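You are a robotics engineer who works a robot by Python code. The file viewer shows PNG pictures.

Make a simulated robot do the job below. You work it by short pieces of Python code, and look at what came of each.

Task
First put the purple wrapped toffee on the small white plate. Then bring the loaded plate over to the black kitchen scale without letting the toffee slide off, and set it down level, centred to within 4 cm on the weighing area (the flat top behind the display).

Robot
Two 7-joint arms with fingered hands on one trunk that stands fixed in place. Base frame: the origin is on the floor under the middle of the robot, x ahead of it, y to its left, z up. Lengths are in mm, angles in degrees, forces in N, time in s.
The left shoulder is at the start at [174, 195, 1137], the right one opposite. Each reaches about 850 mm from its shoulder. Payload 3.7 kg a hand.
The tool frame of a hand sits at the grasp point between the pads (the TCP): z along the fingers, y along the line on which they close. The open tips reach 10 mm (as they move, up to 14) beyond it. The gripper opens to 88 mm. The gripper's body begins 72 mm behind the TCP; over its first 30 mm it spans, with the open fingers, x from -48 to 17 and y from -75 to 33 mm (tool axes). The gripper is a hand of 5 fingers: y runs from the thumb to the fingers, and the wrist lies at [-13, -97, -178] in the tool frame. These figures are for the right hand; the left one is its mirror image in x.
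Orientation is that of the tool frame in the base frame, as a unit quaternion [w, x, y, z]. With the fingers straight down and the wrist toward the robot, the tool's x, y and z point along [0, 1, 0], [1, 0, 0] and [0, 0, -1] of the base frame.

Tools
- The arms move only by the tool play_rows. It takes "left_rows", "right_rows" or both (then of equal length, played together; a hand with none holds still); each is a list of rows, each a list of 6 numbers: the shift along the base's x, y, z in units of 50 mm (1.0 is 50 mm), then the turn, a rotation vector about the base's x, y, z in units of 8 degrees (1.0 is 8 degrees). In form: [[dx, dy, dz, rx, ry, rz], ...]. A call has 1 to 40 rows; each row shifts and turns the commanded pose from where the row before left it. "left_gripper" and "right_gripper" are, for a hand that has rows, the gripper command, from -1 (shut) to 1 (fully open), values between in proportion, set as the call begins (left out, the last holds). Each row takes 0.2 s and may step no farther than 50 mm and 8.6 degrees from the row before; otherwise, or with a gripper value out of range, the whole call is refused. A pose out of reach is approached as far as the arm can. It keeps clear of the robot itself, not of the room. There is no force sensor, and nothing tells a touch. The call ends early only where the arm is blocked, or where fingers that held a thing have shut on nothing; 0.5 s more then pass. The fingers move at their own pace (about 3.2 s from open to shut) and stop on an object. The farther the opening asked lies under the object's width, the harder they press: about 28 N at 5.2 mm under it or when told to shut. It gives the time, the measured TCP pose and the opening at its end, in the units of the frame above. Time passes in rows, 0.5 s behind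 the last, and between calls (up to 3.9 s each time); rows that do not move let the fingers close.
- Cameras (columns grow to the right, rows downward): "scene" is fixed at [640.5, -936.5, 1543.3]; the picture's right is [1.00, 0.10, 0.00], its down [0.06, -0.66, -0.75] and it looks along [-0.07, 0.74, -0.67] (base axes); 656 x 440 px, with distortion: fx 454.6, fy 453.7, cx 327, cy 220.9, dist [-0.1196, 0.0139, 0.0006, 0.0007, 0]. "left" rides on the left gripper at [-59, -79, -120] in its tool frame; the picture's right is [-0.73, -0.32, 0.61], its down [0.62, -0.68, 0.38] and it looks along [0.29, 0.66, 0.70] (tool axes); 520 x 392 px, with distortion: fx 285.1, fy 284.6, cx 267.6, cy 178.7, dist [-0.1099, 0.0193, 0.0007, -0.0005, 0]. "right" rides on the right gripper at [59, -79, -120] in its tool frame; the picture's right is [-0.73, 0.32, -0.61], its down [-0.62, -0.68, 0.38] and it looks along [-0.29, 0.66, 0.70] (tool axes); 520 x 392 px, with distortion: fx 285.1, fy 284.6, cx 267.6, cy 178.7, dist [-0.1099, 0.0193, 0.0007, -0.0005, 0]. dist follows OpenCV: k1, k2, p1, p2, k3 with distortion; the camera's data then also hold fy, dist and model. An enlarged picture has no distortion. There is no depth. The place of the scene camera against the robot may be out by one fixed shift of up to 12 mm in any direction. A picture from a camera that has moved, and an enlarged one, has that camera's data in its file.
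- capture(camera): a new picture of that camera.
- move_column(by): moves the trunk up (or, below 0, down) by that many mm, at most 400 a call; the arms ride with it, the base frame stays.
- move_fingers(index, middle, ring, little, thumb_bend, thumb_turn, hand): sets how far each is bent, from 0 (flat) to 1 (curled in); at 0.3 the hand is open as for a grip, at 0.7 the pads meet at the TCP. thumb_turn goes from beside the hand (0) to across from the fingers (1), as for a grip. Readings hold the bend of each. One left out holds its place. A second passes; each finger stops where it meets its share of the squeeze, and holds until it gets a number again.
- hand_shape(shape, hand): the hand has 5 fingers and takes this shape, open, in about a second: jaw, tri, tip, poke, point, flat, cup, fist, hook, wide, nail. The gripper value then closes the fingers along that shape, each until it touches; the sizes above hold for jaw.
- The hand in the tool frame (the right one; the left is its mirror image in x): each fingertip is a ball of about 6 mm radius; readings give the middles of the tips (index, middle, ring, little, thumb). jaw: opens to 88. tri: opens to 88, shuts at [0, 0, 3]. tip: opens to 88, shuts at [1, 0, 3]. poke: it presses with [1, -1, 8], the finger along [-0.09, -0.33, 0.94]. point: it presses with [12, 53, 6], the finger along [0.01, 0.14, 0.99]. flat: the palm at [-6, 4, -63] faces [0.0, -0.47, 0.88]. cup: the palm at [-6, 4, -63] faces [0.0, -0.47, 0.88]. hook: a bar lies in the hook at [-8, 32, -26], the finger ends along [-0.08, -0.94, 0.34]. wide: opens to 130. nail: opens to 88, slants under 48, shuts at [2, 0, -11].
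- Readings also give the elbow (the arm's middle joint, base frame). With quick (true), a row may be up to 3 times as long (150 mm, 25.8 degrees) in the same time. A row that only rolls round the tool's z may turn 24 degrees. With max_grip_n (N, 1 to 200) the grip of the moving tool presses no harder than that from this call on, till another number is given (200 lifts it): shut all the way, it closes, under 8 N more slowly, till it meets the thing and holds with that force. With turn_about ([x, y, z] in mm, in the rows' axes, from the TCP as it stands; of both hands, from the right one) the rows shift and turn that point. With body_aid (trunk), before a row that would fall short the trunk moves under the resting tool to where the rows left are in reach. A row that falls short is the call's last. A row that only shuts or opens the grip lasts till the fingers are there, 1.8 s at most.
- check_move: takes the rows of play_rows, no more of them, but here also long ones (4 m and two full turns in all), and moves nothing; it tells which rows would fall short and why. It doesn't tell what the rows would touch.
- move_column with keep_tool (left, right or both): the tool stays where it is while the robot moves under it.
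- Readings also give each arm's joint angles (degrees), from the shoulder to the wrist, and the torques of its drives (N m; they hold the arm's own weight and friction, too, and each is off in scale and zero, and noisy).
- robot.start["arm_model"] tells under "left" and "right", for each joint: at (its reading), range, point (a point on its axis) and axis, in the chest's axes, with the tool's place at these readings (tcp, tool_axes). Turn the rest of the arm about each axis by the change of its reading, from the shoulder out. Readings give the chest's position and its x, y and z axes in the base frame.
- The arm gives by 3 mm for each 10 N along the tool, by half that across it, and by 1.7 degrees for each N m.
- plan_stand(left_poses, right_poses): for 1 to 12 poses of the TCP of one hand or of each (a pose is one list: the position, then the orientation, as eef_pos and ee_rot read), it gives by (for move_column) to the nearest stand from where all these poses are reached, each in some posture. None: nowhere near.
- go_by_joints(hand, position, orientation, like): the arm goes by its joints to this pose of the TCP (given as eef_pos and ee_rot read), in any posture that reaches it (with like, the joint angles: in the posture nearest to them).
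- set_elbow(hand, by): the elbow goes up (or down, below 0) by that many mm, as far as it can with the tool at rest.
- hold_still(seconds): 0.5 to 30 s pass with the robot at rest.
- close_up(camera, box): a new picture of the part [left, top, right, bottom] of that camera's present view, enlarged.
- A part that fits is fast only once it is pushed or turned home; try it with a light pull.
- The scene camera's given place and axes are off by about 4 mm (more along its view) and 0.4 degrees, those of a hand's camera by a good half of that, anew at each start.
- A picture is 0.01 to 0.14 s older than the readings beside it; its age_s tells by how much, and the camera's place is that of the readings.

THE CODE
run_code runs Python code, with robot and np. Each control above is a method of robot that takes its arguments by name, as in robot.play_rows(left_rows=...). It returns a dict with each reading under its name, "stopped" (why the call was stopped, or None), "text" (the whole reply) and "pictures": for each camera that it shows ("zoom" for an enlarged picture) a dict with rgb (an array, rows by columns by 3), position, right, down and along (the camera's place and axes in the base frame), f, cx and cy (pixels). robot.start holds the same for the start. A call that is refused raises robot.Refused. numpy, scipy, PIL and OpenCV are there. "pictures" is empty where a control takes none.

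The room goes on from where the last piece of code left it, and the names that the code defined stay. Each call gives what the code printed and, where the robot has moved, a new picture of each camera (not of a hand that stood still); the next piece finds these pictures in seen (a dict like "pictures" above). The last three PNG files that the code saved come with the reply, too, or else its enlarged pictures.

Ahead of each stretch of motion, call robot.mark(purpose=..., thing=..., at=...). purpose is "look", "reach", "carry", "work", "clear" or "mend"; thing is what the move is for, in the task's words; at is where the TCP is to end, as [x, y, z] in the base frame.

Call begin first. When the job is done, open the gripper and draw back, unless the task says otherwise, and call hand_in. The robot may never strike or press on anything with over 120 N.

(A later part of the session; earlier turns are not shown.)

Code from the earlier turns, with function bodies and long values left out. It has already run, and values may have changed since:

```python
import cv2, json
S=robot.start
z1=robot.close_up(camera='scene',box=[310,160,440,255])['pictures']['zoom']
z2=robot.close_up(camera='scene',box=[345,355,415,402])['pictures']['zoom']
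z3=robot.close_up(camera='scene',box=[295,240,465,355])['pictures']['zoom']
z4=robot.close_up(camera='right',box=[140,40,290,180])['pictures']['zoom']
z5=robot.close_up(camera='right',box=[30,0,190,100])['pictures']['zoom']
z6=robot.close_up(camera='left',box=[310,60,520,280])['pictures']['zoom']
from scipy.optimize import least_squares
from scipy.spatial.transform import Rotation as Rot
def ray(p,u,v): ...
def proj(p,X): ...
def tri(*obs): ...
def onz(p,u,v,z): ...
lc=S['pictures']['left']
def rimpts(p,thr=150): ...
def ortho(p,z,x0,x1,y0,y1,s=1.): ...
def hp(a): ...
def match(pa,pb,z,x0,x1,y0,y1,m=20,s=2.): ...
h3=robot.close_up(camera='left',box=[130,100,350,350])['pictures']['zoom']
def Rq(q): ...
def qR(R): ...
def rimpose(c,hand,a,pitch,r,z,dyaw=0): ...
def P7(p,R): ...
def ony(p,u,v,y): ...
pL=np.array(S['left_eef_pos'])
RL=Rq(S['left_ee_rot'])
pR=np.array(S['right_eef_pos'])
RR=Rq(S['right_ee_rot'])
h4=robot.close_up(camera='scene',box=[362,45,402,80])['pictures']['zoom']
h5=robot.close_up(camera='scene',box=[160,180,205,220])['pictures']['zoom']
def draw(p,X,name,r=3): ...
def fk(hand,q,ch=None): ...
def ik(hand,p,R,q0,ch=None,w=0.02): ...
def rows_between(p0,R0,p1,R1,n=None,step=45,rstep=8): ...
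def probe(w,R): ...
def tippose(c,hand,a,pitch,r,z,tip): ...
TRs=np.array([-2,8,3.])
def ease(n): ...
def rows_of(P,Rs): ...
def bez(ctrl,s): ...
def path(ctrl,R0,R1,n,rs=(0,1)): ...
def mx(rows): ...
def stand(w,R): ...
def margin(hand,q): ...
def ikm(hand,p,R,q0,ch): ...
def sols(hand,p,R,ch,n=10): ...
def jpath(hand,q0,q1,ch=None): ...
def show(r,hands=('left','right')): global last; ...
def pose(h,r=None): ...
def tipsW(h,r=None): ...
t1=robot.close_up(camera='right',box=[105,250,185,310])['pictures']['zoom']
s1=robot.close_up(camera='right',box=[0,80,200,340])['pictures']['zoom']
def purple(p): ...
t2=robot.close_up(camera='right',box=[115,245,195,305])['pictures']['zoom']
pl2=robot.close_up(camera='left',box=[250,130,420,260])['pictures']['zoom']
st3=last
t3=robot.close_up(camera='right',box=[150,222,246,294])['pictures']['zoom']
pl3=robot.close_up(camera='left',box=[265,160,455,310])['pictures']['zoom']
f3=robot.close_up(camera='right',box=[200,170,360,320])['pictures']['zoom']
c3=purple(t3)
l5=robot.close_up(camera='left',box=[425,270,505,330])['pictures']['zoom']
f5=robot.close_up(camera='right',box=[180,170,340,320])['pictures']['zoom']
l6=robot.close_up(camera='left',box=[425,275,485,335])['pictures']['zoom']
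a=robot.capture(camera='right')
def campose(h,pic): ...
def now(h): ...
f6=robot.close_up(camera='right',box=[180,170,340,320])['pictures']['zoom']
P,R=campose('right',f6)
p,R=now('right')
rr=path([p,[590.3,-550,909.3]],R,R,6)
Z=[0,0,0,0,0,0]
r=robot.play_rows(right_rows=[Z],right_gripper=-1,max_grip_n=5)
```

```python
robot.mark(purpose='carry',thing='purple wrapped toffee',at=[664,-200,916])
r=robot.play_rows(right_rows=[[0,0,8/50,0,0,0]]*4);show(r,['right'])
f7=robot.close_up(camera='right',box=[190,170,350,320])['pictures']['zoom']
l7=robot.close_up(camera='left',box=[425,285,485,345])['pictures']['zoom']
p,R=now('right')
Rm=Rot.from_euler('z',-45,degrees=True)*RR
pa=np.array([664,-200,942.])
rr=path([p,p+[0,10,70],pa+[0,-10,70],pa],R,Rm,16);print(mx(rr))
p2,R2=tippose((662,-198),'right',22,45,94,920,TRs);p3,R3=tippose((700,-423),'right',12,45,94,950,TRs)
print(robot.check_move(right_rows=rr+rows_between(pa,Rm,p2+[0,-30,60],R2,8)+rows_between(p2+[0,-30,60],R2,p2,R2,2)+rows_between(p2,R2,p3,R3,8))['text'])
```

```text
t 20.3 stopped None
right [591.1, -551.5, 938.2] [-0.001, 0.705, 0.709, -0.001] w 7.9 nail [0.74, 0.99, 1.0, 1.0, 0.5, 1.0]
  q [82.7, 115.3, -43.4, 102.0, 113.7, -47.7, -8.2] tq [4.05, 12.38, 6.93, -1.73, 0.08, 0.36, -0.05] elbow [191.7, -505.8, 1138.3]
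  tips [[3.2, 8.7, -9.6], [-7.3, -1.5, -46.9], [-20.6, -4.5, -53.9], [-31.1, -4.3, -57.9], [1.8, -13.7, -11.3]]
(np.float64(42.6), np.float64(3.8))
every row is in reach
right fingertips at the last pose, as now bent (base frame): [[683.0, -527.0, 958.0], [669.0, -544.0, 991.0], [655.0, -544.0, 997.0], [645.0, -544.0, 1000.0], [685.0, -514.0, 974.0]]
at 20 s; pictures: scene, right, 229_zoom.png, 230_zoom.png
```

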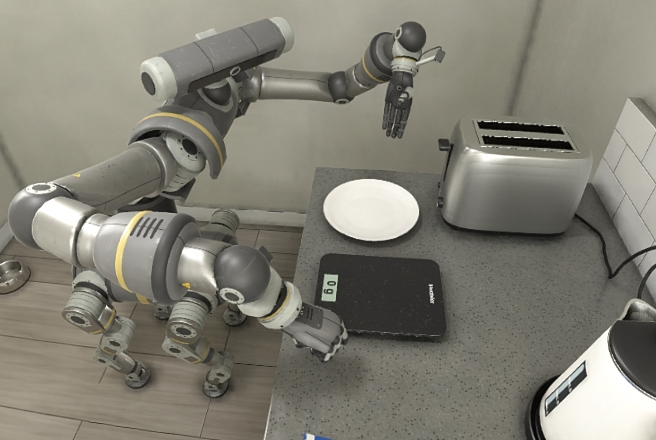

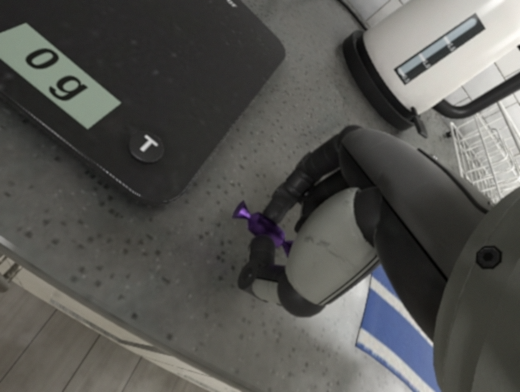

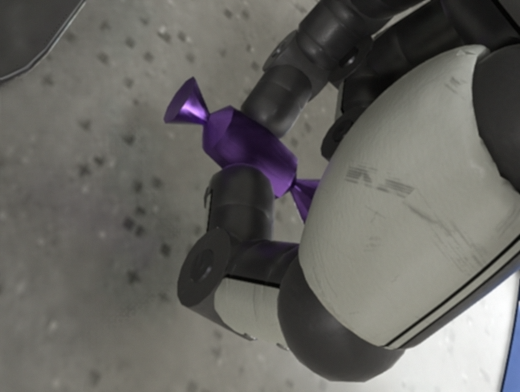

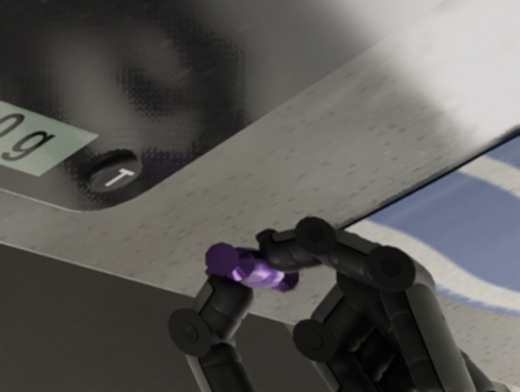

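```python
rr=path([p,p+[0,10,70],pa+[0,-10,70],pa],R,Rm,20)
r=robot.play_rows(right_rows=rr);show(r,['right']);print(now('right')[0],r['chest position'])
rc8=seen['right'];sc8=seen['scene'];st8=last
f8=robot.close_up(camera='right',box=[190,170,350,320])['pictures']['zoom']
l8=robot.close_up(camera='left',box=[265,160,455,310])['pictures']['zoom']
g8=robot.close_up(camera='scene',box=[310,160,440,255])['pictures']['zoom']
```

```text
t 24.8 stopped None
right [665.4, -201.7, 940.6] [-0.003, 0.924, 0.382, 0.002] w 7.9 nail [0.74, 0.99, 1.0, 1.0, 0.5, 1.0]
  q [3.8, 139.4, 48.6, 124.7, 84.1, -83.4, 118.7] tq [11.73, 3.53, 4.96, -2.94, -0.44, -0.2, -0.07] elbow [441.0, -393.0, 1219.0]
  tips [[3.2, 8.7, -9.6], [-7.3, -1.5, -46.9], [-20.6, -4.5, -53.9], [-31.1, -4.3, -57.9], [1.8, -13.7, -11.3]]
[ 664.96939875 -201.49523941  941.79215658] [237.3, 0.2, 1043.1]
at 25 s; pictures: scene, right, 236_zoom.png, 237_zoom.png, 238_zoom.png
```

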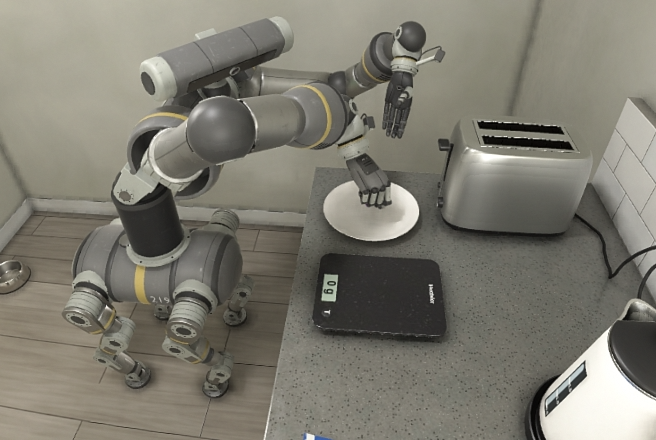

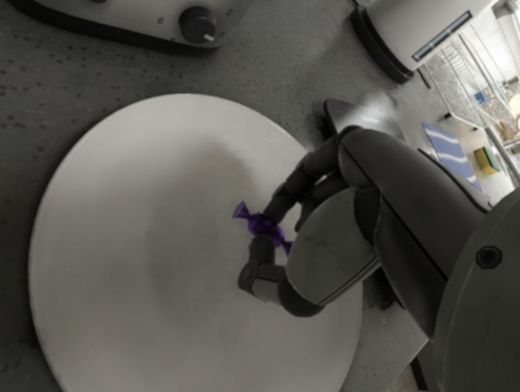

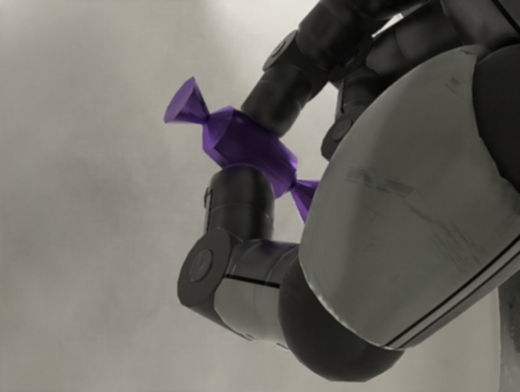

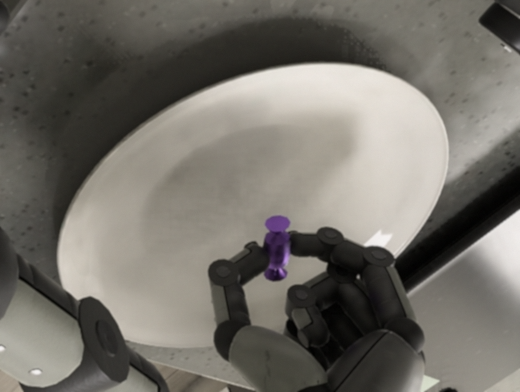

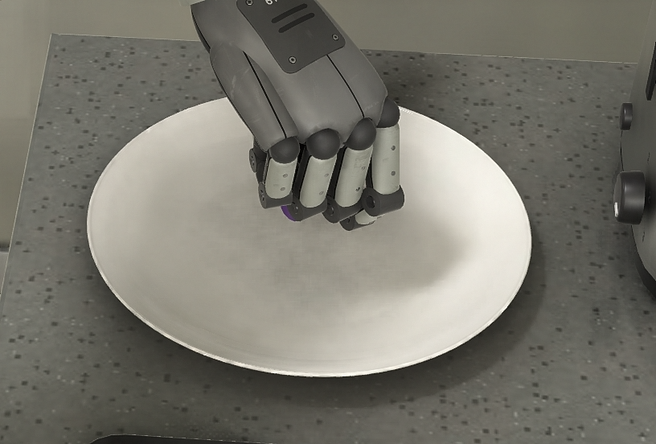

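```python
p,R=now('right')
r=robot.play_rows(right_rows=path([p,[664.5,-200.5,916]],R,R,6));show(r,['right']);print(now('right')[0])
f9=robot.close_up(camera='right',box=[190,170,350,320])['pictures']['zoom']
l9=robot.close_up(camera='left',box=[320,210,400,280])['pictures']['zoom']
```

```text
t 26.3 stopped None
right [663.9, -201.3, 915.6] [-0.003, 0.924, 0.383, 0.001] w 8.6 nail [0.74, 0.99, 1.0, 1.0, 0.5, 1.0]
  q [-1.2, 138.3, 50.2, 126.3, 79.8, -84.5, 121.7] tq [11.03, 4.2, 4.71, -1.85, -0.27, -0.15, -0.01] elbow [455.1, -401.7, 1200.4]
  tips [[3.0, 8.5, -11.3], [-7.3, -1.5, -46.9], [-20.6, -4.5, -53.9], [-31.1, -4.3, -57.9], [2.6, -12.9, -12.4]]
[ 664.14285899 -200.08631199  917.0749934 ]
at 26 s; pictures: scene, right, 243_zoom.png, 244_zoom.png
```

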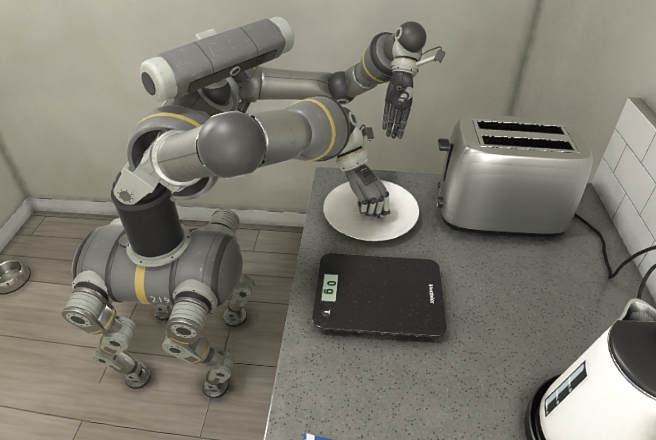

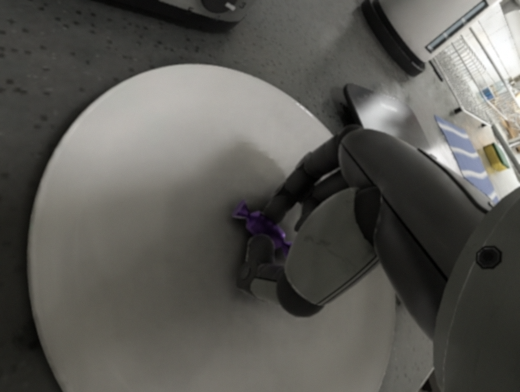

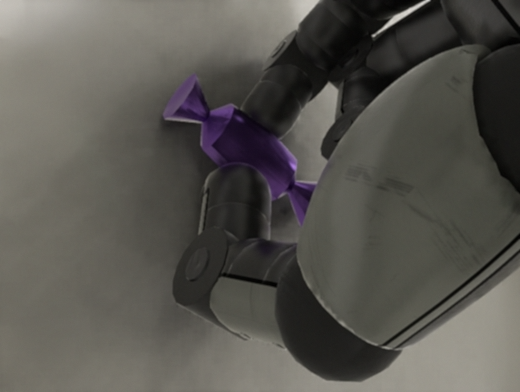

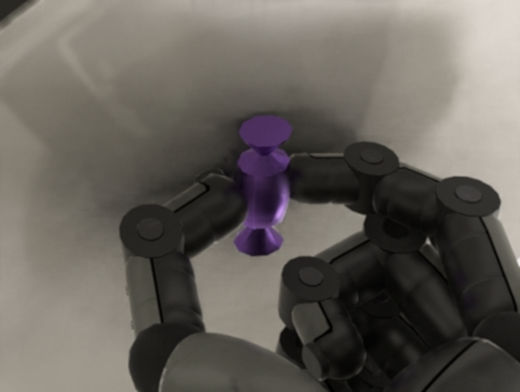

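```python
rc9=seen['right'];st9=last
def edgepts(p,c,rad,z,angs,w=14,mincon=25):
    g=cv2.GaussianBlur(cv2.cvtColor(p['rgb'],cv2.COLOR_RGB2GRAY).astype(np.float32),(0,0),0.8);H,W=g.shape;out=[]
    from scipy.ndimage import map_coordinates
    for a in np.radians(angs):
        rr_=np.linspace(rad-w,rad+w,8*w+1)
        uv=proj(p,np.stack([c[0]+rr_*np.cos(a),c[1]+rr_*np.sin(a),np.full_like(rr_,z)],1))
        if uv.min()<2 or uv[:,0].max()>W-3 or uv[:,1].max()>H-3: continue
        v=map_coordinates(g,[uv[:,1],uv[:,0]],order=3);d=np.gradient(v);i=np.argmin(d)
        if v[:20].min()-v[-20:].max()>mincon: out.append(uv[i])
    return np.array(out)
views=[('scene',z1),('right',z5),('left',z6),('left',pl2),('left',pl3),('right',rc8),('right',rc9),('left',l8)]
EP=[(h,p,edgepts(p,(662,-198),100,930,np.arange(0,360,6),w=11)) for h,p in views]
print([len(e[2]) for e in EP])
def adj(p,d):
    C=np.stack([p['right'],p['down'],p['along']],1);C2=C@Rot.from_rotvec(np.radians(d[3:])).as_matrix()
    q=dict(p);q['position']=p['position']+C@d[:3];q['right'],q['down'],q['along']=C2.T;return q
def dirs(p,pts):
    C=np.stack([p['right'],p['down'],p['along']],1);return np.array([np.linalg.solve(C,ray(p,u,v)[1]) for u,v in pts])
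ED=[(h,p,dirs(p,pts)) for h,p,pts in EP]
ci={'scene':0,'right':6,'left':12}
PO={'tof0':[('scene',z2,304.5,217),('right',t1,272,186),('right',t2,278.5,202),('right',t3,*c3[0])],
    'T':[('scene',z3,124,272),('right',z4,299,315),('right',s1,40,321),('left',l5,62,258),('left',l6,121,241)],
    'tof1':[('right',f6,218.5,173.5),('left',l6,205,245),('left',l5,142,264)],
    'tof2':[('right',f9,250,153),('left',l9,262,187)],
    'corner':[('scene',z1,52,34),('left',lc,446,358)]}
names=list(PO)
X0=np.r_[np.zeros(18),[662,-198,931,100],np.concatenate([tri(*[(p,u,v) for h,p,u,v in PO[n]])[0] for n in names])]
KN=[('scene',h4,pL+RL.apply(S['left_fingertips'][0]),335,349,1.5),('scene',h5,pR+RR.apply(S['right_fingertips'][2]),335,360,1.5),
    ('right',f3,campose('right',f3)[0]+campose('right',f3)[1].apply(st3['right_fingertips'][0]),256,81,0.8),('right',f3,campose('right',f3)[0]+campose('right',f3)[1].apply(st3['right_fingertips'][4]),202,228,0.8),
    ('left',h3,campose('left',h3)[0]+campose('left',h3)[1].apply(S['left_fingertips'][0]),285,103,0.8),('left',h3,campose('left',h3)[0]+campose('left',h3)[1].apply(S['left_fingertips'][4]),374,331,0.8)]
def res(x):
    o=[x[0:3]/[6,6,8],x[3:6]/0.3,x[6:9]/[2,2,3],x[9:12]/0.2,x[12:15]/[2,2,3],x[15:18]/0.2]
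    cx,cy,z,rad=x[18:22]
    for h,p,D in ED:
        q=adj(p,x[ci[h]:ci[h]+6]);d=D@np.stack([q['right'],q['down'],q['along']]);P=q['position']+d*((z-q['position'][2])/d[:,2])[:,None]
        o.append((np.hypot(P[:,0]-cx,P[:,1]-cy)-rad)/1.0*np.sqrt(4/len(D)))
    for k,n in enumerate(names):
        X=x[22+3*k:25+3*k]
        for h,p,u,v in PO[n]:
            oo,d=ray(adj(p,x[ci[h]:ci[h]+6]),u,v);o.append(np.cross(X-oo,d)/1.2)
    for h,p,X,u,v,s in KN:
        oo,d=ray(adj(p,x[ci[h]:ci[h]+6]),u,v);o.append(np.cross(X-oo,d)/s)
    return np.concatenate(o)
np.set_printoptions(suppress=True,precision=2,linewidth=160)
B=least_squares(res,X0,loss='soft_l1');x=B.x
CAL={h:x[i:i+6] for h,i in ci.items()};print(CAL);print('plate',x[18:22]);print(dict(zip(names,x[22:].reshape(-1,3))));print(B.cost,B.fun[-66:])
```

```text
[60, 42, 40, 60, 58, 0, 21, 44]
Traceback (most recent call last):
  File "code29", line 47, in <module>
    B=least_squares(res,X0,loss='soft_l1');x=B.x
  File "code29", line 37, in res
    q=adj(p,x[ci[h]:ci[h]+6]);d=D@np.stack([q['right'],q['down'],q['along']]);P=q['position']+d*((z-q['position'][2])/d[:,2])[:,None]
                                ~^~~~~~~~~~~~~~~~~~~~~~~~~~~~~~~~~~~~~~~~~~~~
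ValueError: matmul: Input operand 1 has a mismatch in its core dimension 0, with gufunc signature (n?,k),(k,m?)->(n?,m?) (size 3 is different from 0)
at 26 s; pictures: none, as the robot has not moved
```

```python
EP=[(h,p,edgepts(p,(662,-198),100,930,np.arange(0,360,6),w=11,mincon=12 if (p is rc8 or p is rc9) else 25)) for h,p in views]
print([len(e[2]) for e in EP], rc8['position'], rc9['position'])
ED=[(h,p,dirs(p,pts)) for h,p,pts in EP if len(pts)>10]
B=least_squares(res,X0,loss='soft_l1');x=B.x
CAL={h:x[i:i+6] for h,i in ci.items()};print(CAL);print('plate',x[18:22]);print(dict(zip(names,x[22:].reshape(-1,3))));print(B.cost,B.fun[-66:])
for h,p,pts in EP:
    if len(pts)<10: continue
    P=np.array([onz(adj(p,CAL[h]),u,v,x[20]) for u,v in pts])
    r_=least_squares(lambda q:np.hypot(P[:,0]-q[0],P[:,1]-q[1])-q[2],[663,-200,100],loss='cauchy');print(h,r_.x,np.median(abs(r_.fun)))
q=adj(z3,CAL['scene']);print('scale',[onz(q,u,v,930) for u,v in [(85,180),(565,220),(140,51),(510,73),(320,349),(165.5,131.5),(156.5,232.5)]])
```

```text
[60, 42, 40, 60, 58, 0, 23, 44] [ 511.2 -491.2 1061. ] [ 649.1 -103.3 1036.7]
{'scene': array([-0.73, -4.74,  0.86, -0.06,  0.05,  0.29]), 'right': array([-0.68, -0.86, -2.31,  0.19, -0.11, -0.08]), 'left': array([ 3.03, -0.04, -5.66,  0.1 , -0.04,  0.48])}
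plate [ 661.91 -198.3   932.    100.4 ]
{'tof0': array([ 680.84, -581.12,  915.62]), 'T': array([ 594.88, -475.43,  932.74]), 'tof1': array([ 590.61, -549.14,  918.74]), 'tof2': array([ 664.15, -199.26,  922.49]), 'corner': array([526.05, -30.26, 909.86])}
26.40408554851735 [ 0.14 -0.59 -0.32  0.37  0.37  0.03 -0.89  0.6  -0.36  0.24 -0.29  0.19 -0.23  0.09  0.08 -0.13 -0.02 -0.11  0.33 -0.29 -0.04  0.23 -0.37  0.75 -0.25  0.52
 -1.12  0.79  1.38 -0.12 -0.43  0.2  -0.15 -0.36 -0.46  1.59 -0.04 -0.02  0.01  0.04  0.   -0.02 -0.01  0.11  0.16  0.02 -0.19 -0.03 -1.15 -0.32 -0.84 -0.85
  0.13  0.66  0.26  1.54 -0.6   0.08 -0.85  0.51  0.48 -0.02  0.51 -0.19  0.78  0.34]
scene [ 661.71 -197.99  100.31] 0.13538418598423618
right [ 661.81 -198.91  100.02] 0.3891272214148813
left [ 661.81 -198.38  100.57] 0.16818902048000695
left [ 661.19 -199.19  100.72] 0.15542259477598463
left [ 662.53 -197.18  100.16] 0.2848750094605066
right [ 660.94 -199.4   101.37] 0.19969678503579757
left [ 662.01 -197.89  100.27] 0.19153404069771085
scale [array([ 571.6, -423.2,  930. ]), array([ 791.2, -426.8,  930. ]), array([ 589.9, -338. ,  930. ]), array([ 773.2, -336.6,  930. ]), array([ 681.1, -506. ,  930. ]), array([ 606.6, -390.1,  930. ]), array([ 607.1, -450.7,  930. ])]
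at 26 s; pictures: none, as the robot has not moved
```

```python
C0=np.array([662,-198.3]);C1=np.array([700,-427.]);ZC=910.5
TR=np.array([-9,6,3.]);TL=np.array([9.1,49.9,2.9])
def RP_(c,yaw,r,h,pitch):
    p,R=rimpose(c,'right',14-yaw,pitch,r,ZC+h);return p-R.apply(TR),R
def LP_(c,yaw,r,h,pitch=15):
    p,R=rimpose(c,'left',-12+yaw,pitch,r,ZC+h,dyaw=7);return p-R.apply(TL),R
pr_,Rr_=now('right');pl_,Rl_=now('left')
pA,RA=RP_(C0,0,112,45,70);pB,RB=LP_(C0,0,125,30)
up=pr_+[0,0,22]
rr=[[0,0,1/50,0,0,0],Z,[0,0,3/50,0,0,0],[0,0,8/50,0,0,0],[0,0,10/50,0,0,0]]+path([up,up+[0,0,35],pA+[0,0,25],pA],Rr_,RA,12)
lr=[Z]*5+path([pl_,(pl_+pB)/2+[0,0,15],pB],Rl_,RB,12)
print(mx(rr),mx(lr),pA,pB)
def chain(ps,ns):
    o=[]
    for (a,b),n in zip(zip(ps[:-1],ps[1:]),ns): o+=rows_between(*a,*b,n)
    return o
for yaw in (0,8,14):
    r2=chain([(pA,RA),RP_(C0,0,105,11,67),RP_(C0,0,87,10.5,46),RP_(C0,0,87,50,46),RP_(C1,yaw,87,50,46),RP_(C1,yaw,87,27,46),RP_(C1,yaw,115,27,46)],[1,3,2,10,1,1])
    l2=chain([(pB,RB),LP_(C0,0,105,11),LP_(C0,0,88,10.5),LP_(C0,0,84,48),LP_(C1,yaw,84,48),LP_(C1,yaw,88,29),LP_(C1,yaw,115,29)],[1,3,2,10,1,1])
    c=robot.check_move(left_rows=lr+l2,right_rows=rr+r2);print(yaw,c['text'])
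print(list(c))
```

```text
(np.float64(17.6), np.float64(6.8)) (np.float64(11.1), np.float64(0.8)) [ 644.75 -304.68  960.37] [696.17 -86.9  989.45]
0 left hand would fall short: row 33 (row 33: the arm would meet the robot's body; short by 14.0 mm and 0.0 degrees; no clear posture reaches the last pose from here; it does with the tool turned by [-15.0, 1.0, 0.0] degrees about the base axes; with body_aid the robot looks for a place from which the rows are in reach)
left fingertips at the last pose, as now bent (base frame): [[736.0, -316.0, 940.0], [722.0, -316.0, 939.0], [708.0, -312.0, 940.0], [697.0, -296.0, 946.0], [729.0, -340.0, 1036.0]]
right fingertips at the last pose, as now bent (base frame): [[681.0, -554.0, 943.0], [667.0, -568.0, 976.0], [653.0, -568.0, 983.0], [643.0, -568.0, 986.0], [685.0, -540.0, 959.0]]
8 every row is in reach
left fingertips at the last pose, as now bent (base frame): [[720.0, -312.0, 940.0], [706.0, -313.0, 939.0], [692.0, -311.0, 940.0], [679.0, -297.0, 946.0], [716.0, -337.0, 1036.0]]
right fingertips at the last pose, as now bent (base frame): [[699.0, -555.0, 943.0], [687.0, -572.0, 976.0], [673.0, -574.0, 983.0], [663.0, -575.0, 986.0], [701.0, -541.0, 959.0]]
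14 every row is in reach
left fingertips at the last pose, as now bent (base frame): [[708.0, -310.0, 940.0], [694.0, -313.0, 939.0], [680.0, -313.0, 940.0], [665.0, -300.0, 946.0], [707.0, -335.0, 1036.0]]
right fingertips at the last pose, as now bent (base frame): [[712.0, -554.0, 943.0], [702.0, -572.0, 976.0], [688.0, -575.0, 983.0], [678.0, -577.0, 986.0], [712.0, -540.0, 959.0]]
['stopped', 'text', 'every row is in reach', 'left fingertips at the last pose, as now bent (base frame)', 'right fingertips at the last pose, as now bent (base frame)', 'pictures']
at 26 s; pictures: scene
```

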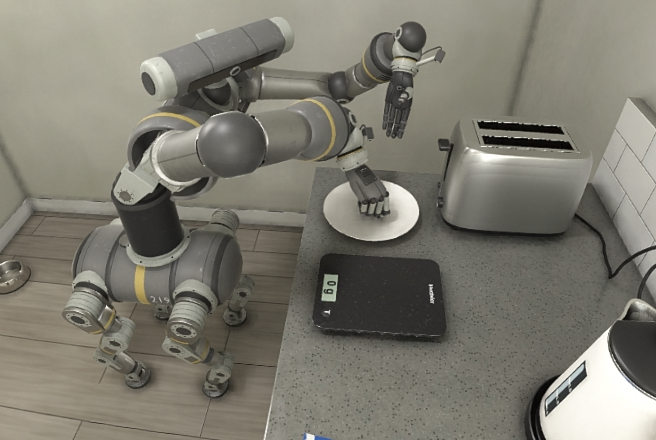

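```python
robot.mark(purpose='clear',thing='purple wrapped toffee',at=[664,-200,940])
r=robot.play_rows(right_rows=[[0,0,1/50,0,0,0],[0,0,.5/50,0,0,0],[0,0,.5/50,0,0,0],[0,0,3/50,0,0,0],[0,0,7/50,0,0,0],[0,0,10/50,0,0,0]],right_gripper=-1+2*34/88);show(r,['right'])
robot.mark(purpose='reach',thing='small white plate',at=[650,-285,927])
pr_,Rr_=now('right');pl_,Rl_=now('left')
pA,RA=RP_(C0,0,112,50,70)
rr=path([pr_,pr_+[0,0,35],pA+[0,0,25],pA],Rr_,RA,13);lr=path([pl_,(pl_+pB)/2+[0,0,15],pB],Rl_,RB,13)
r=robot.play_rows(left_rows=lr,right_rows=rr);show(r)
if r['stopped'] is None:
    r=robot.move_fingers(index=0.7,middle=0.7,ring=0.7,thumb_bend=0.38,thumb_turn=0.97,hand='right');show(r)
print(pA,qR(RA),pB,qR(RB));print(tipsW('right'),tipsW('left'))
g10=robot.close_up(camera='scene',box=[310,150,450,260])['pictures']['zoom']
l10=robot.close_up(camera='left',box=[180,90,500,330])['pictures']['zoom']
```

```text
t 28.0 stopped None
right [662.9, -200.2, 937.8] [-0.003, 0.924, 0.383, 0.001] w 34.1 nail [0.64, 0.93, 0.96, 0.97, 0.43, 1.0]
  q [1.3, 138.1, 51.3, 125.2, 82.8, -85.6, 119.1] tq [12.07, 3.69, 5.4, -2.7, -0.42, -0.32, -0.04] elbow [445.3, -401.1, 1211.2]
  tips [[1.4, 23.6, -10.1], [-7.2, -2.4, -40.0], [-20.7, -5.6, -48.2], [-32.1, -6.3, -53.3], [0.8, -24.0, -11.1]]
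t 31.1 stopped None
left [694.1, -88.0, 989.7] [-0.027, 0.035, 0.793, -0.607] w 87.6 jaw [0.3, 0.3, 0.3, 0.3, 0.3, 0.97]
  q [117.4, 18.5, -48.6, 96.1, 91.8, -91.7, 157.4] tq [17.37, 0.11, 6.96, 3.09, 0.27, 0.46, -0.09] elbow [565.3, 280.1, 953.8]
  tips [[-5.2, 49.1, 1.5], [9.1, 49.9, 2.9], [22.5, 50.3, 0.4], [36.0, 48.1, -16.7], [-0.1, -50.0, 0.9]]
right [644.1, -305.1, 962.8] [-0.174, 0.977, -0.122, 0.023] w 34.1 nail [0.64, 0.93, 0.95, 0.96, 0.43, 1.0]
  q [7.3, 124.0, 46.3, 110.1, 107.0, -98.6, 145.9] tq [10.63, 7.9, 5.94, -2.78, -0.26, -0.15, -0.05] elbow [389.9, -455.8, 1179.9]
  tips [[1.4, 23.6, -10.1], [-7.2, -2.4, -40.0], [-20.7, -6.2, -46.7], [-29.9, -7.6, -52.0], [0.8, -24.0, -11.1]]
t 32.4 stopped None
left [694.2, -87.9, 989.6] [-0.027, 0.035, 0.793, -0.607] w 87.6 jaw [0.3, 0.3, 0.3, 0.3, 0.3, 0.97]
  q [117.4, 18.5, -48.6, 96.1, 91.8, -91.7, 157.4] tq [17.42, -0.56, 6.99, 3.1, 0.24, 0.47, -0.09] elbow [565.3, 280.1, 953.8]
  tips [[-5.2, 49.1, 1.5], [9.1, 49.9, 2.9], [22.5, 50.3, 0.4], [36.0, 48.1, -16.7], [-0.1, -50.0, 0.9]]
right [644.5, -304.9, 962.4] [-0.174, 0.977, -0.122, 0.023] w 31.9 fingers [0.67, 0.89, 0.91, 0.96, 0.38, 1.0]
  q [7.2, 124.0, 46.3, 110.1, 107.0, -98.6, 145.8] tq [11.39, 7.44, 6.2, -2.38, -0.17, -0.28, -0.04] elbow [389.9, -455.8, 1179.9]
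  tips [[3.5, 19.2, -7.0], [-7.5, -1.7, -32.8], [-21.3, -6.2, -40.2], [-29.9, -7.6, -52.0], [5.5, -27.7, -4.4]]
[ 644.75 -304.68  965.37] [-0.17235383048284034, 0.9774671453588046, -0.12001787423989643, 0.021162389395769206] [696.17 -86.9  989.45] [-0.02655380058500688, 0.034605586667746616, 0.7925982437039849, -0.6081820230187928]
[[ 642.9 -325.6  962.3]
 [ 634.8 -312.5  993.7]
 [ 621.8 -307.5 1002.2]
 [ 612.7 -308.  1013.7]
 [ 655.8 -282.5  976.1]] [[ 700.4  -77.   941.8]
 [ 686.   -76.9  940.7]
 [ 672.9  -73.2  940.9]
 [ 660.9  -56.2  947.5]
 [ 693.1 -101.8 1037.6]]
at 32 s; pictures: scene, right, left, 257_zoom.png, 258_zoom.png
```

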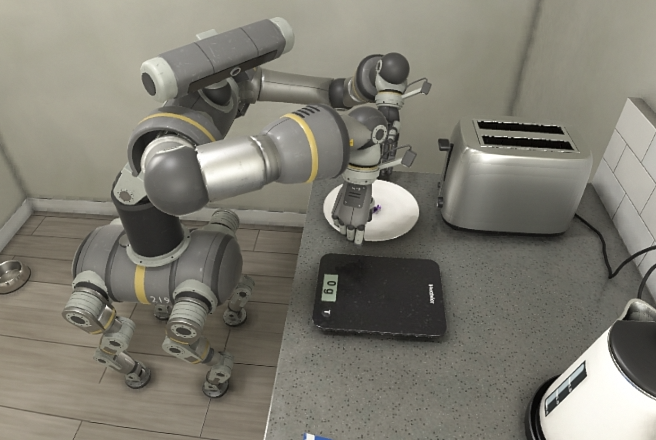

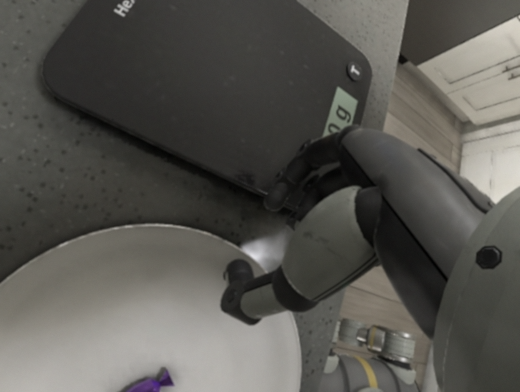

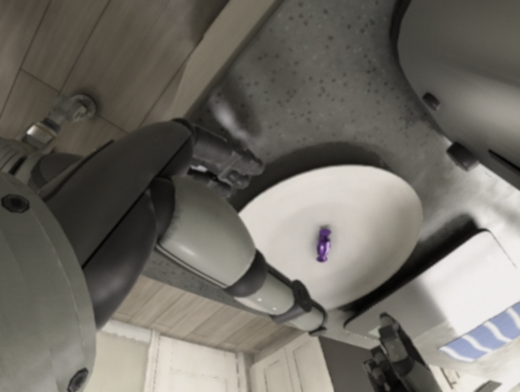

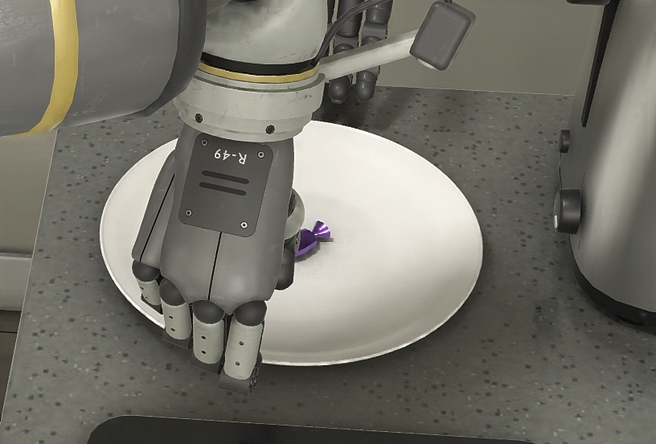

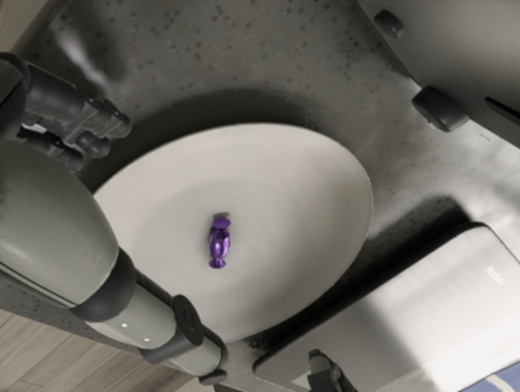

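```python
print(last['text'][:200],'...',last['text'][-400:])
rc10=seen['right'];lc10=seen['left']
a=robot.capture(camera='right')
l11=robot.close_up(camera='left',box=[330,295,450,392])['pictures']['zoom']
l12=robot.close_up(camera='left',box=[200,130,330,230])['pictures']['zoom']
f11=robot.close_up(camera='right',box=[190,130,380,330])['pictures']['zoom']
```

```text
time_s: 32.4
left_eef_pos: [694.2, -87.9, 989.6]
left_ee_rot: [-0.027, 0.035, 0.793, -0.607]
left_gripper_width: 87.6
left_shape: jaw
left_bend: [0.3, 0.3, 0.3, 0.3, 0.3, 0.97]
left_fingertips: [[-5.2 ... .8], [-21.3, -6.2, -40.2], [-29.9, -7.6, -52.0], [5.5, -27.7, -4.4]]
right_joint angles: [7.2, 124.0, 46.3, 110.1, 107.0, -98.6, 145.8]
right_joint torques: [11.39, 7.44, 6.2, -2.38, -0.17, -0.28, -0.04]
right_elbow: [389.9, -455.8, 1179.9]
trunk travel left (down, up): [-60.0, 356.0]
chest position: [237.0, -1.1, 1042.0]
chest axes: [[0.7179, 0.0, -0.6962], [0.0, 1.0, 0.0], [0.6962, 0.0, 0.7179]]
at 32 s; pictures: 261_zoom.png, 262_zoom.png, 263_zoom.png
```

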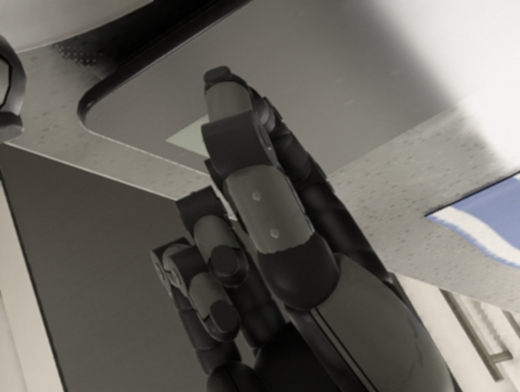

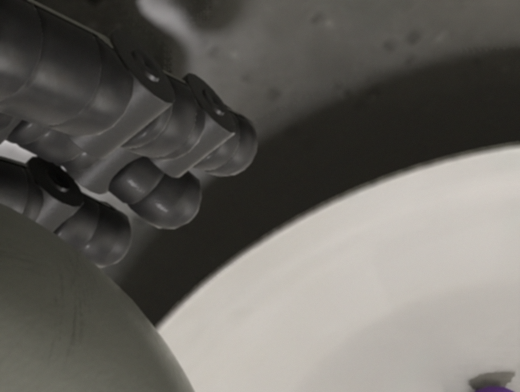

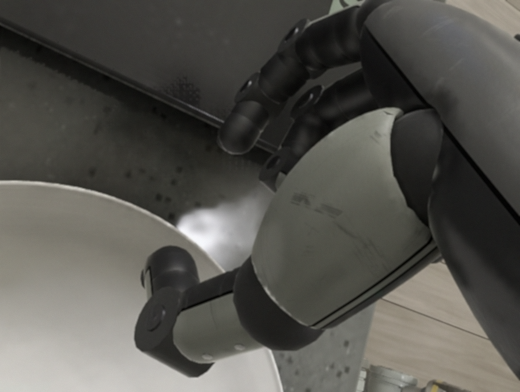

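```python
def both(Ls,Rs,ns,**kw):
    lr=chain([cmd['left']]+Ls,ns);rr=chain([cmd['right']]+Rs,ns)
    r=robot.play_rows(left_rows=lr,right_rows=rr,**kw);cmd['left']=Ls[-1];cmd['right']=Rs[-1];show(r);err();return r
def err():
    for h in ('left','right'):
        p,R=pose(h);print(h,'err',p-cmd[h][0],np.degrees((R*cmd[h][1].inv()).as_rotvec()),'tipsW',tipsW(h).tolist())
cmd={}
for h in ('left','right'):
    a,b=now(h),pose(h);print(h,a[0],b[0]);cmd[h]=((a[0]+b[0])/2,a[1])
r=both([LP_(C0,0,118,22)],[RP_(C0,0,112,38,70)],[3],max_grip_n=200)
if r['right_bend'][1]>0.75:
    r=robot.move_fingers(index=0.7,middle=0.7,ring=0.7,thumb_bend=0.38,thumb_turn=0.97,hand='right');show(r,['right']);err()
l11=robot.close_up(camera='left',box=[330,280,450,380])['pictures']['zoom']
f11=robot.close_up(camera='right',box=[190,130,380,330])['pictures']['zoom']
g11=robot.close_up(camera='scene',box=[320,205,400,265])['pictures']['zoom']
```

```text
left [698.15 -87.35 989.6 ] [694.2 -87.9 989.6]
right [ 643.43 -305.61  964.79] [ 644.5 -304.9  962.4]
t 33.5 stopped None
left [693.4, -95.1, 980.8] [-0.027, 0.035, 0.793, -0.607] w 87.6 jaw [0.3, 0.3, 0.3, 0.3, 0.3, 0.97]
  q [116.6, 18.0, -49.2, 96.5, 90.9, -90.9, 157.6] tq [17.27, -0.48, 6.76, 2.91, 0.21, 0.5, -0.02] elbow [565.0, 274.5, 949.9]
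  tips [[-5.2, 49.1, 1.5], [9.1, 49.9, 2.9], [22.5, 50.3, 0.4], [36.0, 48.1, -16.7], [-0.1, -50.0, 0.9]]
right [645.5, -304.7, 953.4] [-0.174, 0.977, -0.122, 0.022] w 25.0 fingers [0.75, 0.81, 0.81, 0.96, 0.4, 0.97]
  q [6.4, 123.9, 45.7, 110.7, 106.2, -97.3, 146.3] tq [11.03, 6.92, 6.1, -2.03, -0.27, -0.15, -0.03] elbow [398.3, -460.1, 1175.7]
  tips [[4.1, -3.2, -4.3], [-7.8, -4.2, -17.4], [-21.3, -6.5, -22.5], [-29.9, -7.6, -52.0], [3.9, -42.4, 3.0]]
left err [-1.32 -1.35 -0.65] [ 0.14  0.01 -0.07] tipsW [[699.6, -84.2, 933.0], [685.2, -84.1, 931.9], [672.1, -80.4, 932.1], [660.1, -63.4, 938.7], [692.3, -109.0, 1028.8]]
right err [ 0.75 -0.02  0.03] [ 0.19 -0.08 -0.24] tipsW [[649.8, -304.2, 958.5], [637.4, -304.8, 971.2], [624.4, -301.1, 976.7], [613.8, -307.8, 1004.8], [659.3, -266.1, 965.2]]
t 34.8 stopped None
right [645.7, -304.3, 953.7] [-0.174, 0.977, -0.122, 0.023] w 33.7 fingers [0.7, 0.7, 0.72, 0.96, 0.4, 0.96]
  q [6.4, 124.0, 45.8, 110.6, 106.3, -97.3, 146.3] tq [11.27, 7.21, 6.16, -2.4, -0.17, -0.24, -0.01] elbow [398.3, -460.1, 1175.7]
  tips [[4.8, 6.0, 2.6], [-8.8, 5.5, 2.5], [-21.8, 2.9, -3.4], [-29.9, -7.6, -52.0], [3.9, -42.4, 3.0]]
left err [-1.12 -1.15 -0.45] [ 0.14  0.01 -0.07] tipsW [[699.8, -84.0, 933.2], [685.4, -83.9, 932.1], [672.3, -80.2, 932.3], [660.3, -63.2, 938.9], [692.5, -108.8, 1029.0]]
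right err [0.95 0.38 0.33] [ 0.17 -0.19 -0.26] tipsW [[649.2, -310.1, 949.2], [636.1, -306.3, 949.4], [623.6, -302.7, 955.8], [613.9, -307.4, 1005.0], [659.5, -265.7, 965.5]]
at 35 s; pictures: scene, right, left, 268_zoom.png, 269_zoom.png, 270_zoom.png
```

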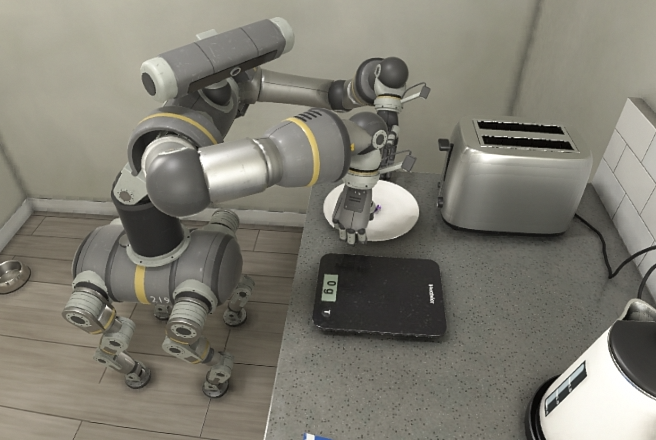

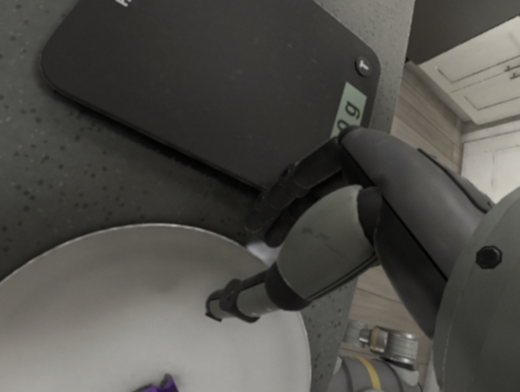

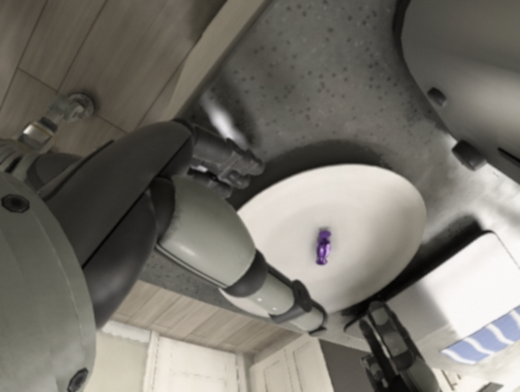

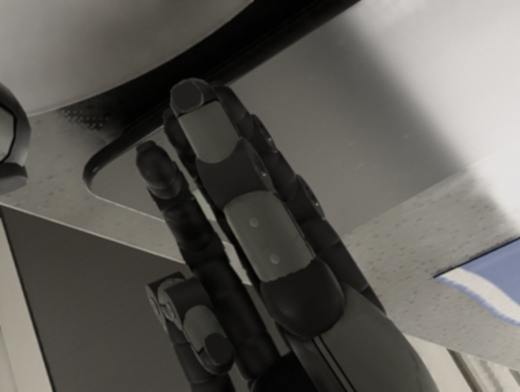

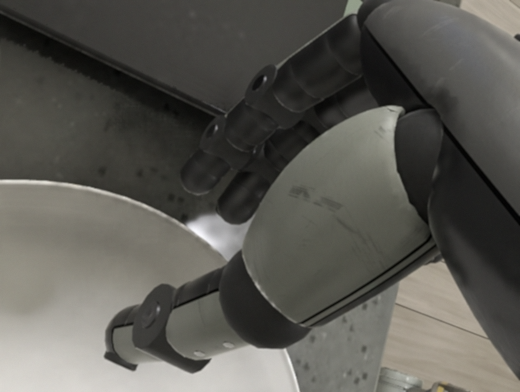

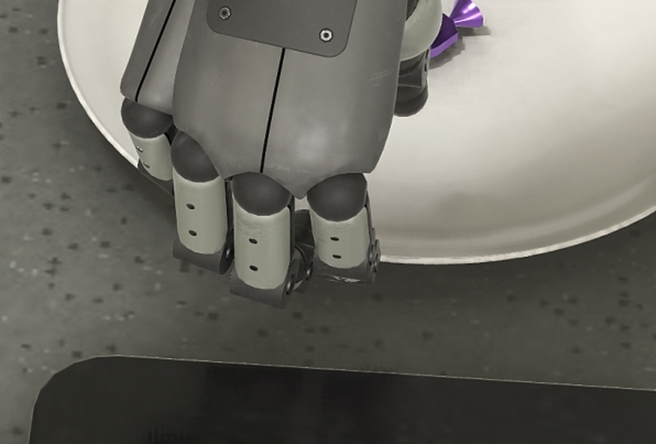

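```python
p,R=pose('right')
def ontool(pic,cal,u,v,x):
    o,d=ray(adj(pic,CAL[cal]),u,v);o=R.inv().apply(o-p);d=R.inv().apply(d);return (o+d*(x-o[0])/d[0]).round(1)
X,e=tri((adj(g11,CAL['scene']),374,254),(adj(f11,CAL['right']),260,80),(adj(l11,CAL['left']),312,205));print('index PIP cap',R.inv().apply(X-p),e)
X,e=tri((adj(f11,CAL['right']),212,130),(adj(l11,CAL['left']),266,140));print('index DIP cap',R.inv().apply(X-p),e)
for x_ in (0,2,4,6,8): print('mid PIP cap',ontool(g11,'scene',289,283,x_))
o,d=ray(adj(g11,CAL['scene']),289,283);o=R.inv().apply(o-p);d=R.inv().apply(d)
for t in np.linspace(-25,25,6):
    t0_=-(o-np.array([0,25,-30]))@d;Xk=o+d*(t0_+t);print(Xk,np.linalg.norm(Xk[1:]-[5.5,2.5]))
for h,pic in (('right',seen['right']),('left',seen['left'])):
    pts=edgepts(pic,C0,100,932,np.arange(0,360,3),w=9,mincon=15)
    P=np.array([onz(adj(pic,CAL[h]),u,v,932) for u,v in pts])
    r_=least_squares(lambda q:np.hypot(P[:,0]-q[0],P[:,1]-q[1])-100.4,[663,-200],loss='cauchy');print(h,len(pts),r_.x,campose(h,pic)[0],pose(h)[0])
```

```text
index PIP cap [ 15.09  21.5  -29.4 ] [1.6, 1.2, 1.5]
index DIP cap [ 13.26  11.5  -10.38] [0.2, 0.2]
mid PIP cap [  0.   39.4 -37.4]
mid PIP cap [  2.   43.7 -47.1]
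mid PIP cap [  4.   48.1 -56.8]
mid PIP cap [  6.   52.5 -66.5]
mid PIP cap [  8.   56.9 -76.2]
[  2.32  44.45 -48.65] 64.29248664842855
[  0.48  40.41 -39.69] 54.76071475813827
[ -1.37  36.36 -30.74] 45.35571398616179
[ -3.21  32.32 -21.78] 36.17649196032351
[ -5.06  28.28 -12.82] 27.450486678831414
[-6.9  24.24 -3.86] 19.786680778810847
right 35 [ 660.46 -197.58] [ 646.04 -305.24  954.87] [ 645.7 -304.3  953.7]
left 81 [ 663.33 -200.28] [695.12 -92.73 982.67] [693.6 -94.9 981. ]
at 35 s; pictures: none, as the robot has not moved
```

```python
def RP_(c,yaw,r,h,pitch,dy=12,a=16):
    p,R=rimpose(c,'right',a-yaw,pitch,r,ZC+h,dyaw=dy);return p-R.apply(TR),R
Ls=[LP_(C0,0,113,15),LP_(C0,0,108,10)];Rs=[RP_(C0,0,110.5,22,71,9),RP_(C0,0,106,10,71)]
Lf=[LP_(C0,0,98,10),LP_(C0,0,88,11),LP_(C0,0,86,45),LP_(C1,12,86,45),LP_(C1,12,88,29),LP_(C1,12,115,29)]
Rf=[RP_(C0,0,95,10,62),RP_(C0,0,86,11,48),RP_(C0,0,86,45,48),RP_(C1,12,86,45,48),RP_(C1,12,86,27,48),RP_(C1,12,115,27,48)]
c=robot.check_move(left_rows=chain([cmd['left']]+Ls+Lf,[3,4,3,4,3,14,2,2]),right_rows=chain([cmd['right']]+Rs+Rf,[3,4,3,4,3,14,2,2]));print(c['text'])
if 'every row is in reach' in c['text']:
    r=both(Ls,Rs,[3,4])
    l12=robot.close_up(camera='left',box=[200,130,330,230])['pictures']['zoom']
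    f12=robot.close_up(camera='right',box=[190,130,380,330])['pictures']['zoom']
    g12=robot.close_up(camera='scene',box=[320,215,400,275])['pictures']['zoom']
```

```text
every row is in reach
left fingertips at the last pose, as now bent (base frame): [[712.0, -310.0, 940.0], [699.0, -313.0, 939.0], [684.0, -311.0, 940.0], [670.0, -298.0, 946.0], [710.0, -335.0, 1036.0]]
right fingertips at the last pose, as now bent (base frame): [[706.0, -546.0, 937.0], [693.0, -542.0, 938.0], [680.0, -540.0, 943.0], [665.0, -562.0, 986.0], [715.0, -512.0, 969.0]]
t 36.7 stopped None
left [690.8, -102.9, 970.1] [-0.027, 0.035, 0.794, -0.606] w 87.5 jaw [0.3, 0.31, 0.3, 0.3, 0.3, 0.97]
  q [115.2, 17.3, -50.3, 96.4, 89.4, -89.7, 157.5] tq [16.77, -0.97, 5.5, 2.73, 0.2, 0.31, -0.03] elbow [565.9, 273.3, 945.0]
  tips [[-5.2, 49.1, 1.5], [9.5, 49.1, 4.4], [22.5, 50.3, 0.4], [36.0, 48.1, -16.7], [-0.1, -50.0, 0.9]]
right [643.1, -300.8, 926.3] [-0.161, 0.956, -0.241, 0.04] w 32.9 fingers [0.7, 0.7, 0.7, 0.96, 0.42, 0.96]
  q [2.0, 125.6, 44.8, 110.6, 107.9, -95.8, 161.7] tq [11.57, 6.34, 5.64, -1.76, -0.07, -0.2, -0.03] elbow [406.9, -452.2, 1171.4]
  tips [[4.8, 6.0, 2.6], [-9.0, 5.7, 3.0], [-23.2, 7.4, 1.7], [-29.9, -7.6, -52.0], [3.9, -42.4, 3.0]]
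left err [-1.84  0.63  0.65] [ 0.3   0.   -0.07] tipsW [[697.0, -91.9, 922.3], [682.1, -93.4, 921.6], [669.5, -88.1, 921.5], [657.5, -71.0, 928.1], [689.7, -116.9, 1018.1]]
right err [ 0.17 -0.53  1.01] [ 0.12  0.01 -0.29] tipsW [[645.0, -307.3, 921.9], [633.1, -300.4, 921.6], [619.6, -295.5, 922.3], [612.2, -295.3, 978.0], [666.0, -266.5, 937.3]]
at 37 s; pictures: scene, right, left, 274_zoom.png, 275_zoom.png, 276_zoom.png
```

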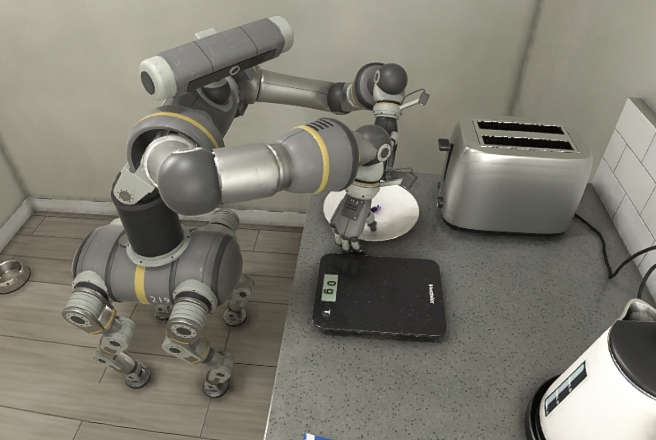

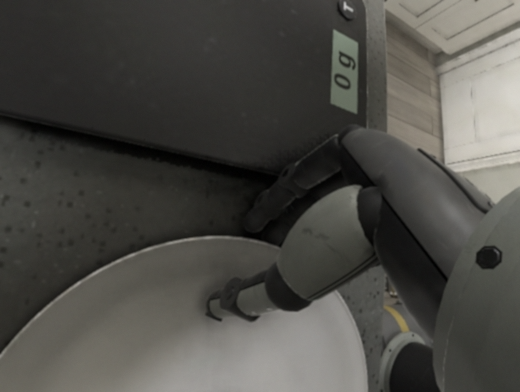

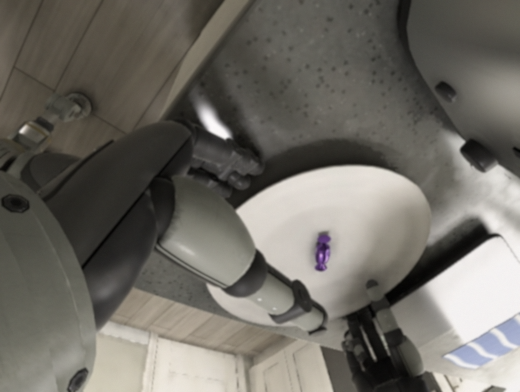

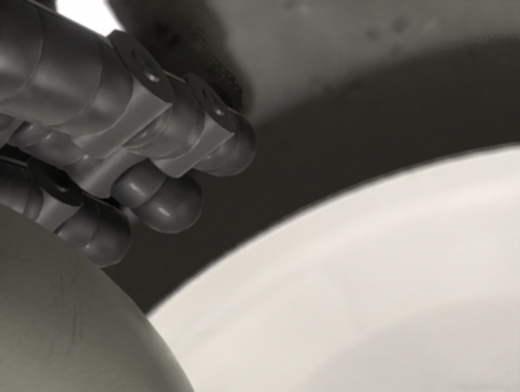

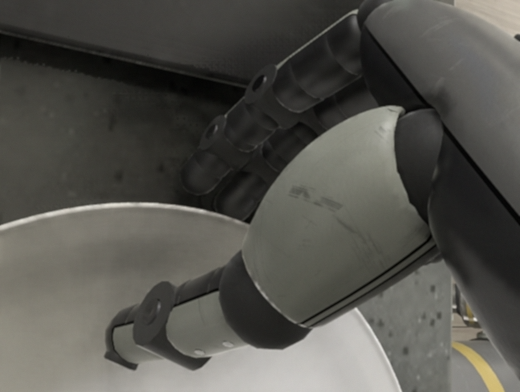

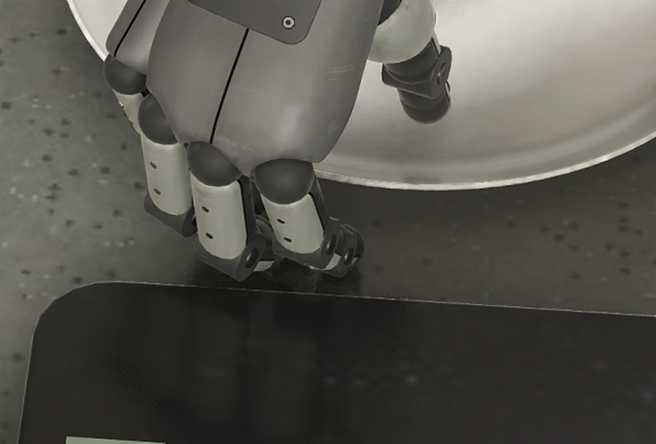

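```python
r=both([LP_(C0,0,101,10.2),LP_(C0,0,95,10.2)],[RP_(C0,0,101,9.7,69),RP_(C0,0,95,9.7,62)],[2,3])
def looks():
    global lz,fz,gz
    lz=robot.close_up(camera='left',box=[190,125,330,235])['pictures']['zoom']
    fz=robot.close_up(camera='right',box=[170,150,340,330])['pictures']['zoom']
looks();gz=robot.close_up(camera='scene',box=[310,160,440,265])['pictures']['zoom']
def fitplate(c,z,pics,w=12):
    D=[]
    for h,pic in pics:
        q=adj(pic,CAL[h]);pts=edgepts(q,c,100,z,np.arange(0,360,4),w=w,mincon=15)
        if len(pts)>5: D.append((q['position'],np.array([ray(q,u,v)[1] for u,v in pts])))
    def f(x):
        n=np.array([-np.tan(np.radians(x[3])),-np.tan(np.radians(x[4])),1]);o=[]
        for O,d in D:
            P=O+d*(((x[:3]-O)@n)/(d@n))[:,None];o.append(np.linalg.norm(P-x[:3],axis=1)-100.4)
        return np.concatenate(o)
    r_=least_squares(f,[c[0],c[1],z,0,0],loss='cauchy');print('plate xyz, slope x, slope y',r_.x,[len(d) for _,d in D],np.median(abs(r_.fun)));return r_.x
cap=lambda h:(h,robot.capture(camera=h)['pictures'][h])
fitplate(C0,932,[('scene',gz),cap('left'),cap('right')])
```

```text
t 38.2 stopped None
left [688.9, -115.5, 971.7] [-0.024, 0.033, 0.793, -0.608] w 88.0 jaw [0.3, 0.3, 0.3, 0.3, 0.3, 0.97]
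  q [115.5, 15.8, -50.9, 96.3, 88.3, -89.0, 159.0] tq [16.3, -1.2, 5.52, 3.17, 0.11, 0.34, -0.01] elbow [568.3, 264.5, 944.2]
  tips [[-5.2, 49.1, 1.5], [9.3, 50.8, 3.8], [22.5, 50.3, 0.4], [36.0, 48.1, -16.7], [-0.1, -50.0, 0.9]]
right [645.6, -291.4, 925.5] [-0.234, 0.942, -0.234, 0.059] w 29.9 fingers [0.71, 0.7, 0.7, 0.96, 0.42, 0.96]
  q [2.9, 120.8, 46.1, 112.6, 108.4, -90.8, 160.7] tq [11.48, 7.52, 6.28, -2.36, -0.08, -0.24, -0.02] elbow [391.8, -469.3, 1158.8]
  tips [[3.0, 3.2, 2.3], [-9.0, 5.7, 3.0], [-23.2, 7.4, 1.7], [-29.9, -7.6, -52.0], [3.9, -42.4, 3.0]]
left err [-1.04  0.74  2.05] [ 0.04 -0.12  0.32] tipsW [[695.1, -104.7, 923.9], [680.5, -105.3, 921.6], [667.6, -101.0, 923.0], [655.4, -84.1, 929.5], [687.8, -129.3, 1019.8]]
right err [ 0.01 -0.99 -0.17] [-0.11 -0.05  0.08] tipsW [[647.4, -294.4, 922.0], [636.0, -290.4, 920.2], [622.4, -285.6, 920.5], [610.9, -292.9, 975.0], [667.2, -258.9, 942.7]]
plate xyz, slope x, slope y [ 661.85 -197.74  931.97   -0.13   -0.29] [57, 62, 30] 0.46343650502663536
at 38 s; pictures: scene, right, left, 279_zoom.png, 280_zoom.png, 281_zoom.png
```

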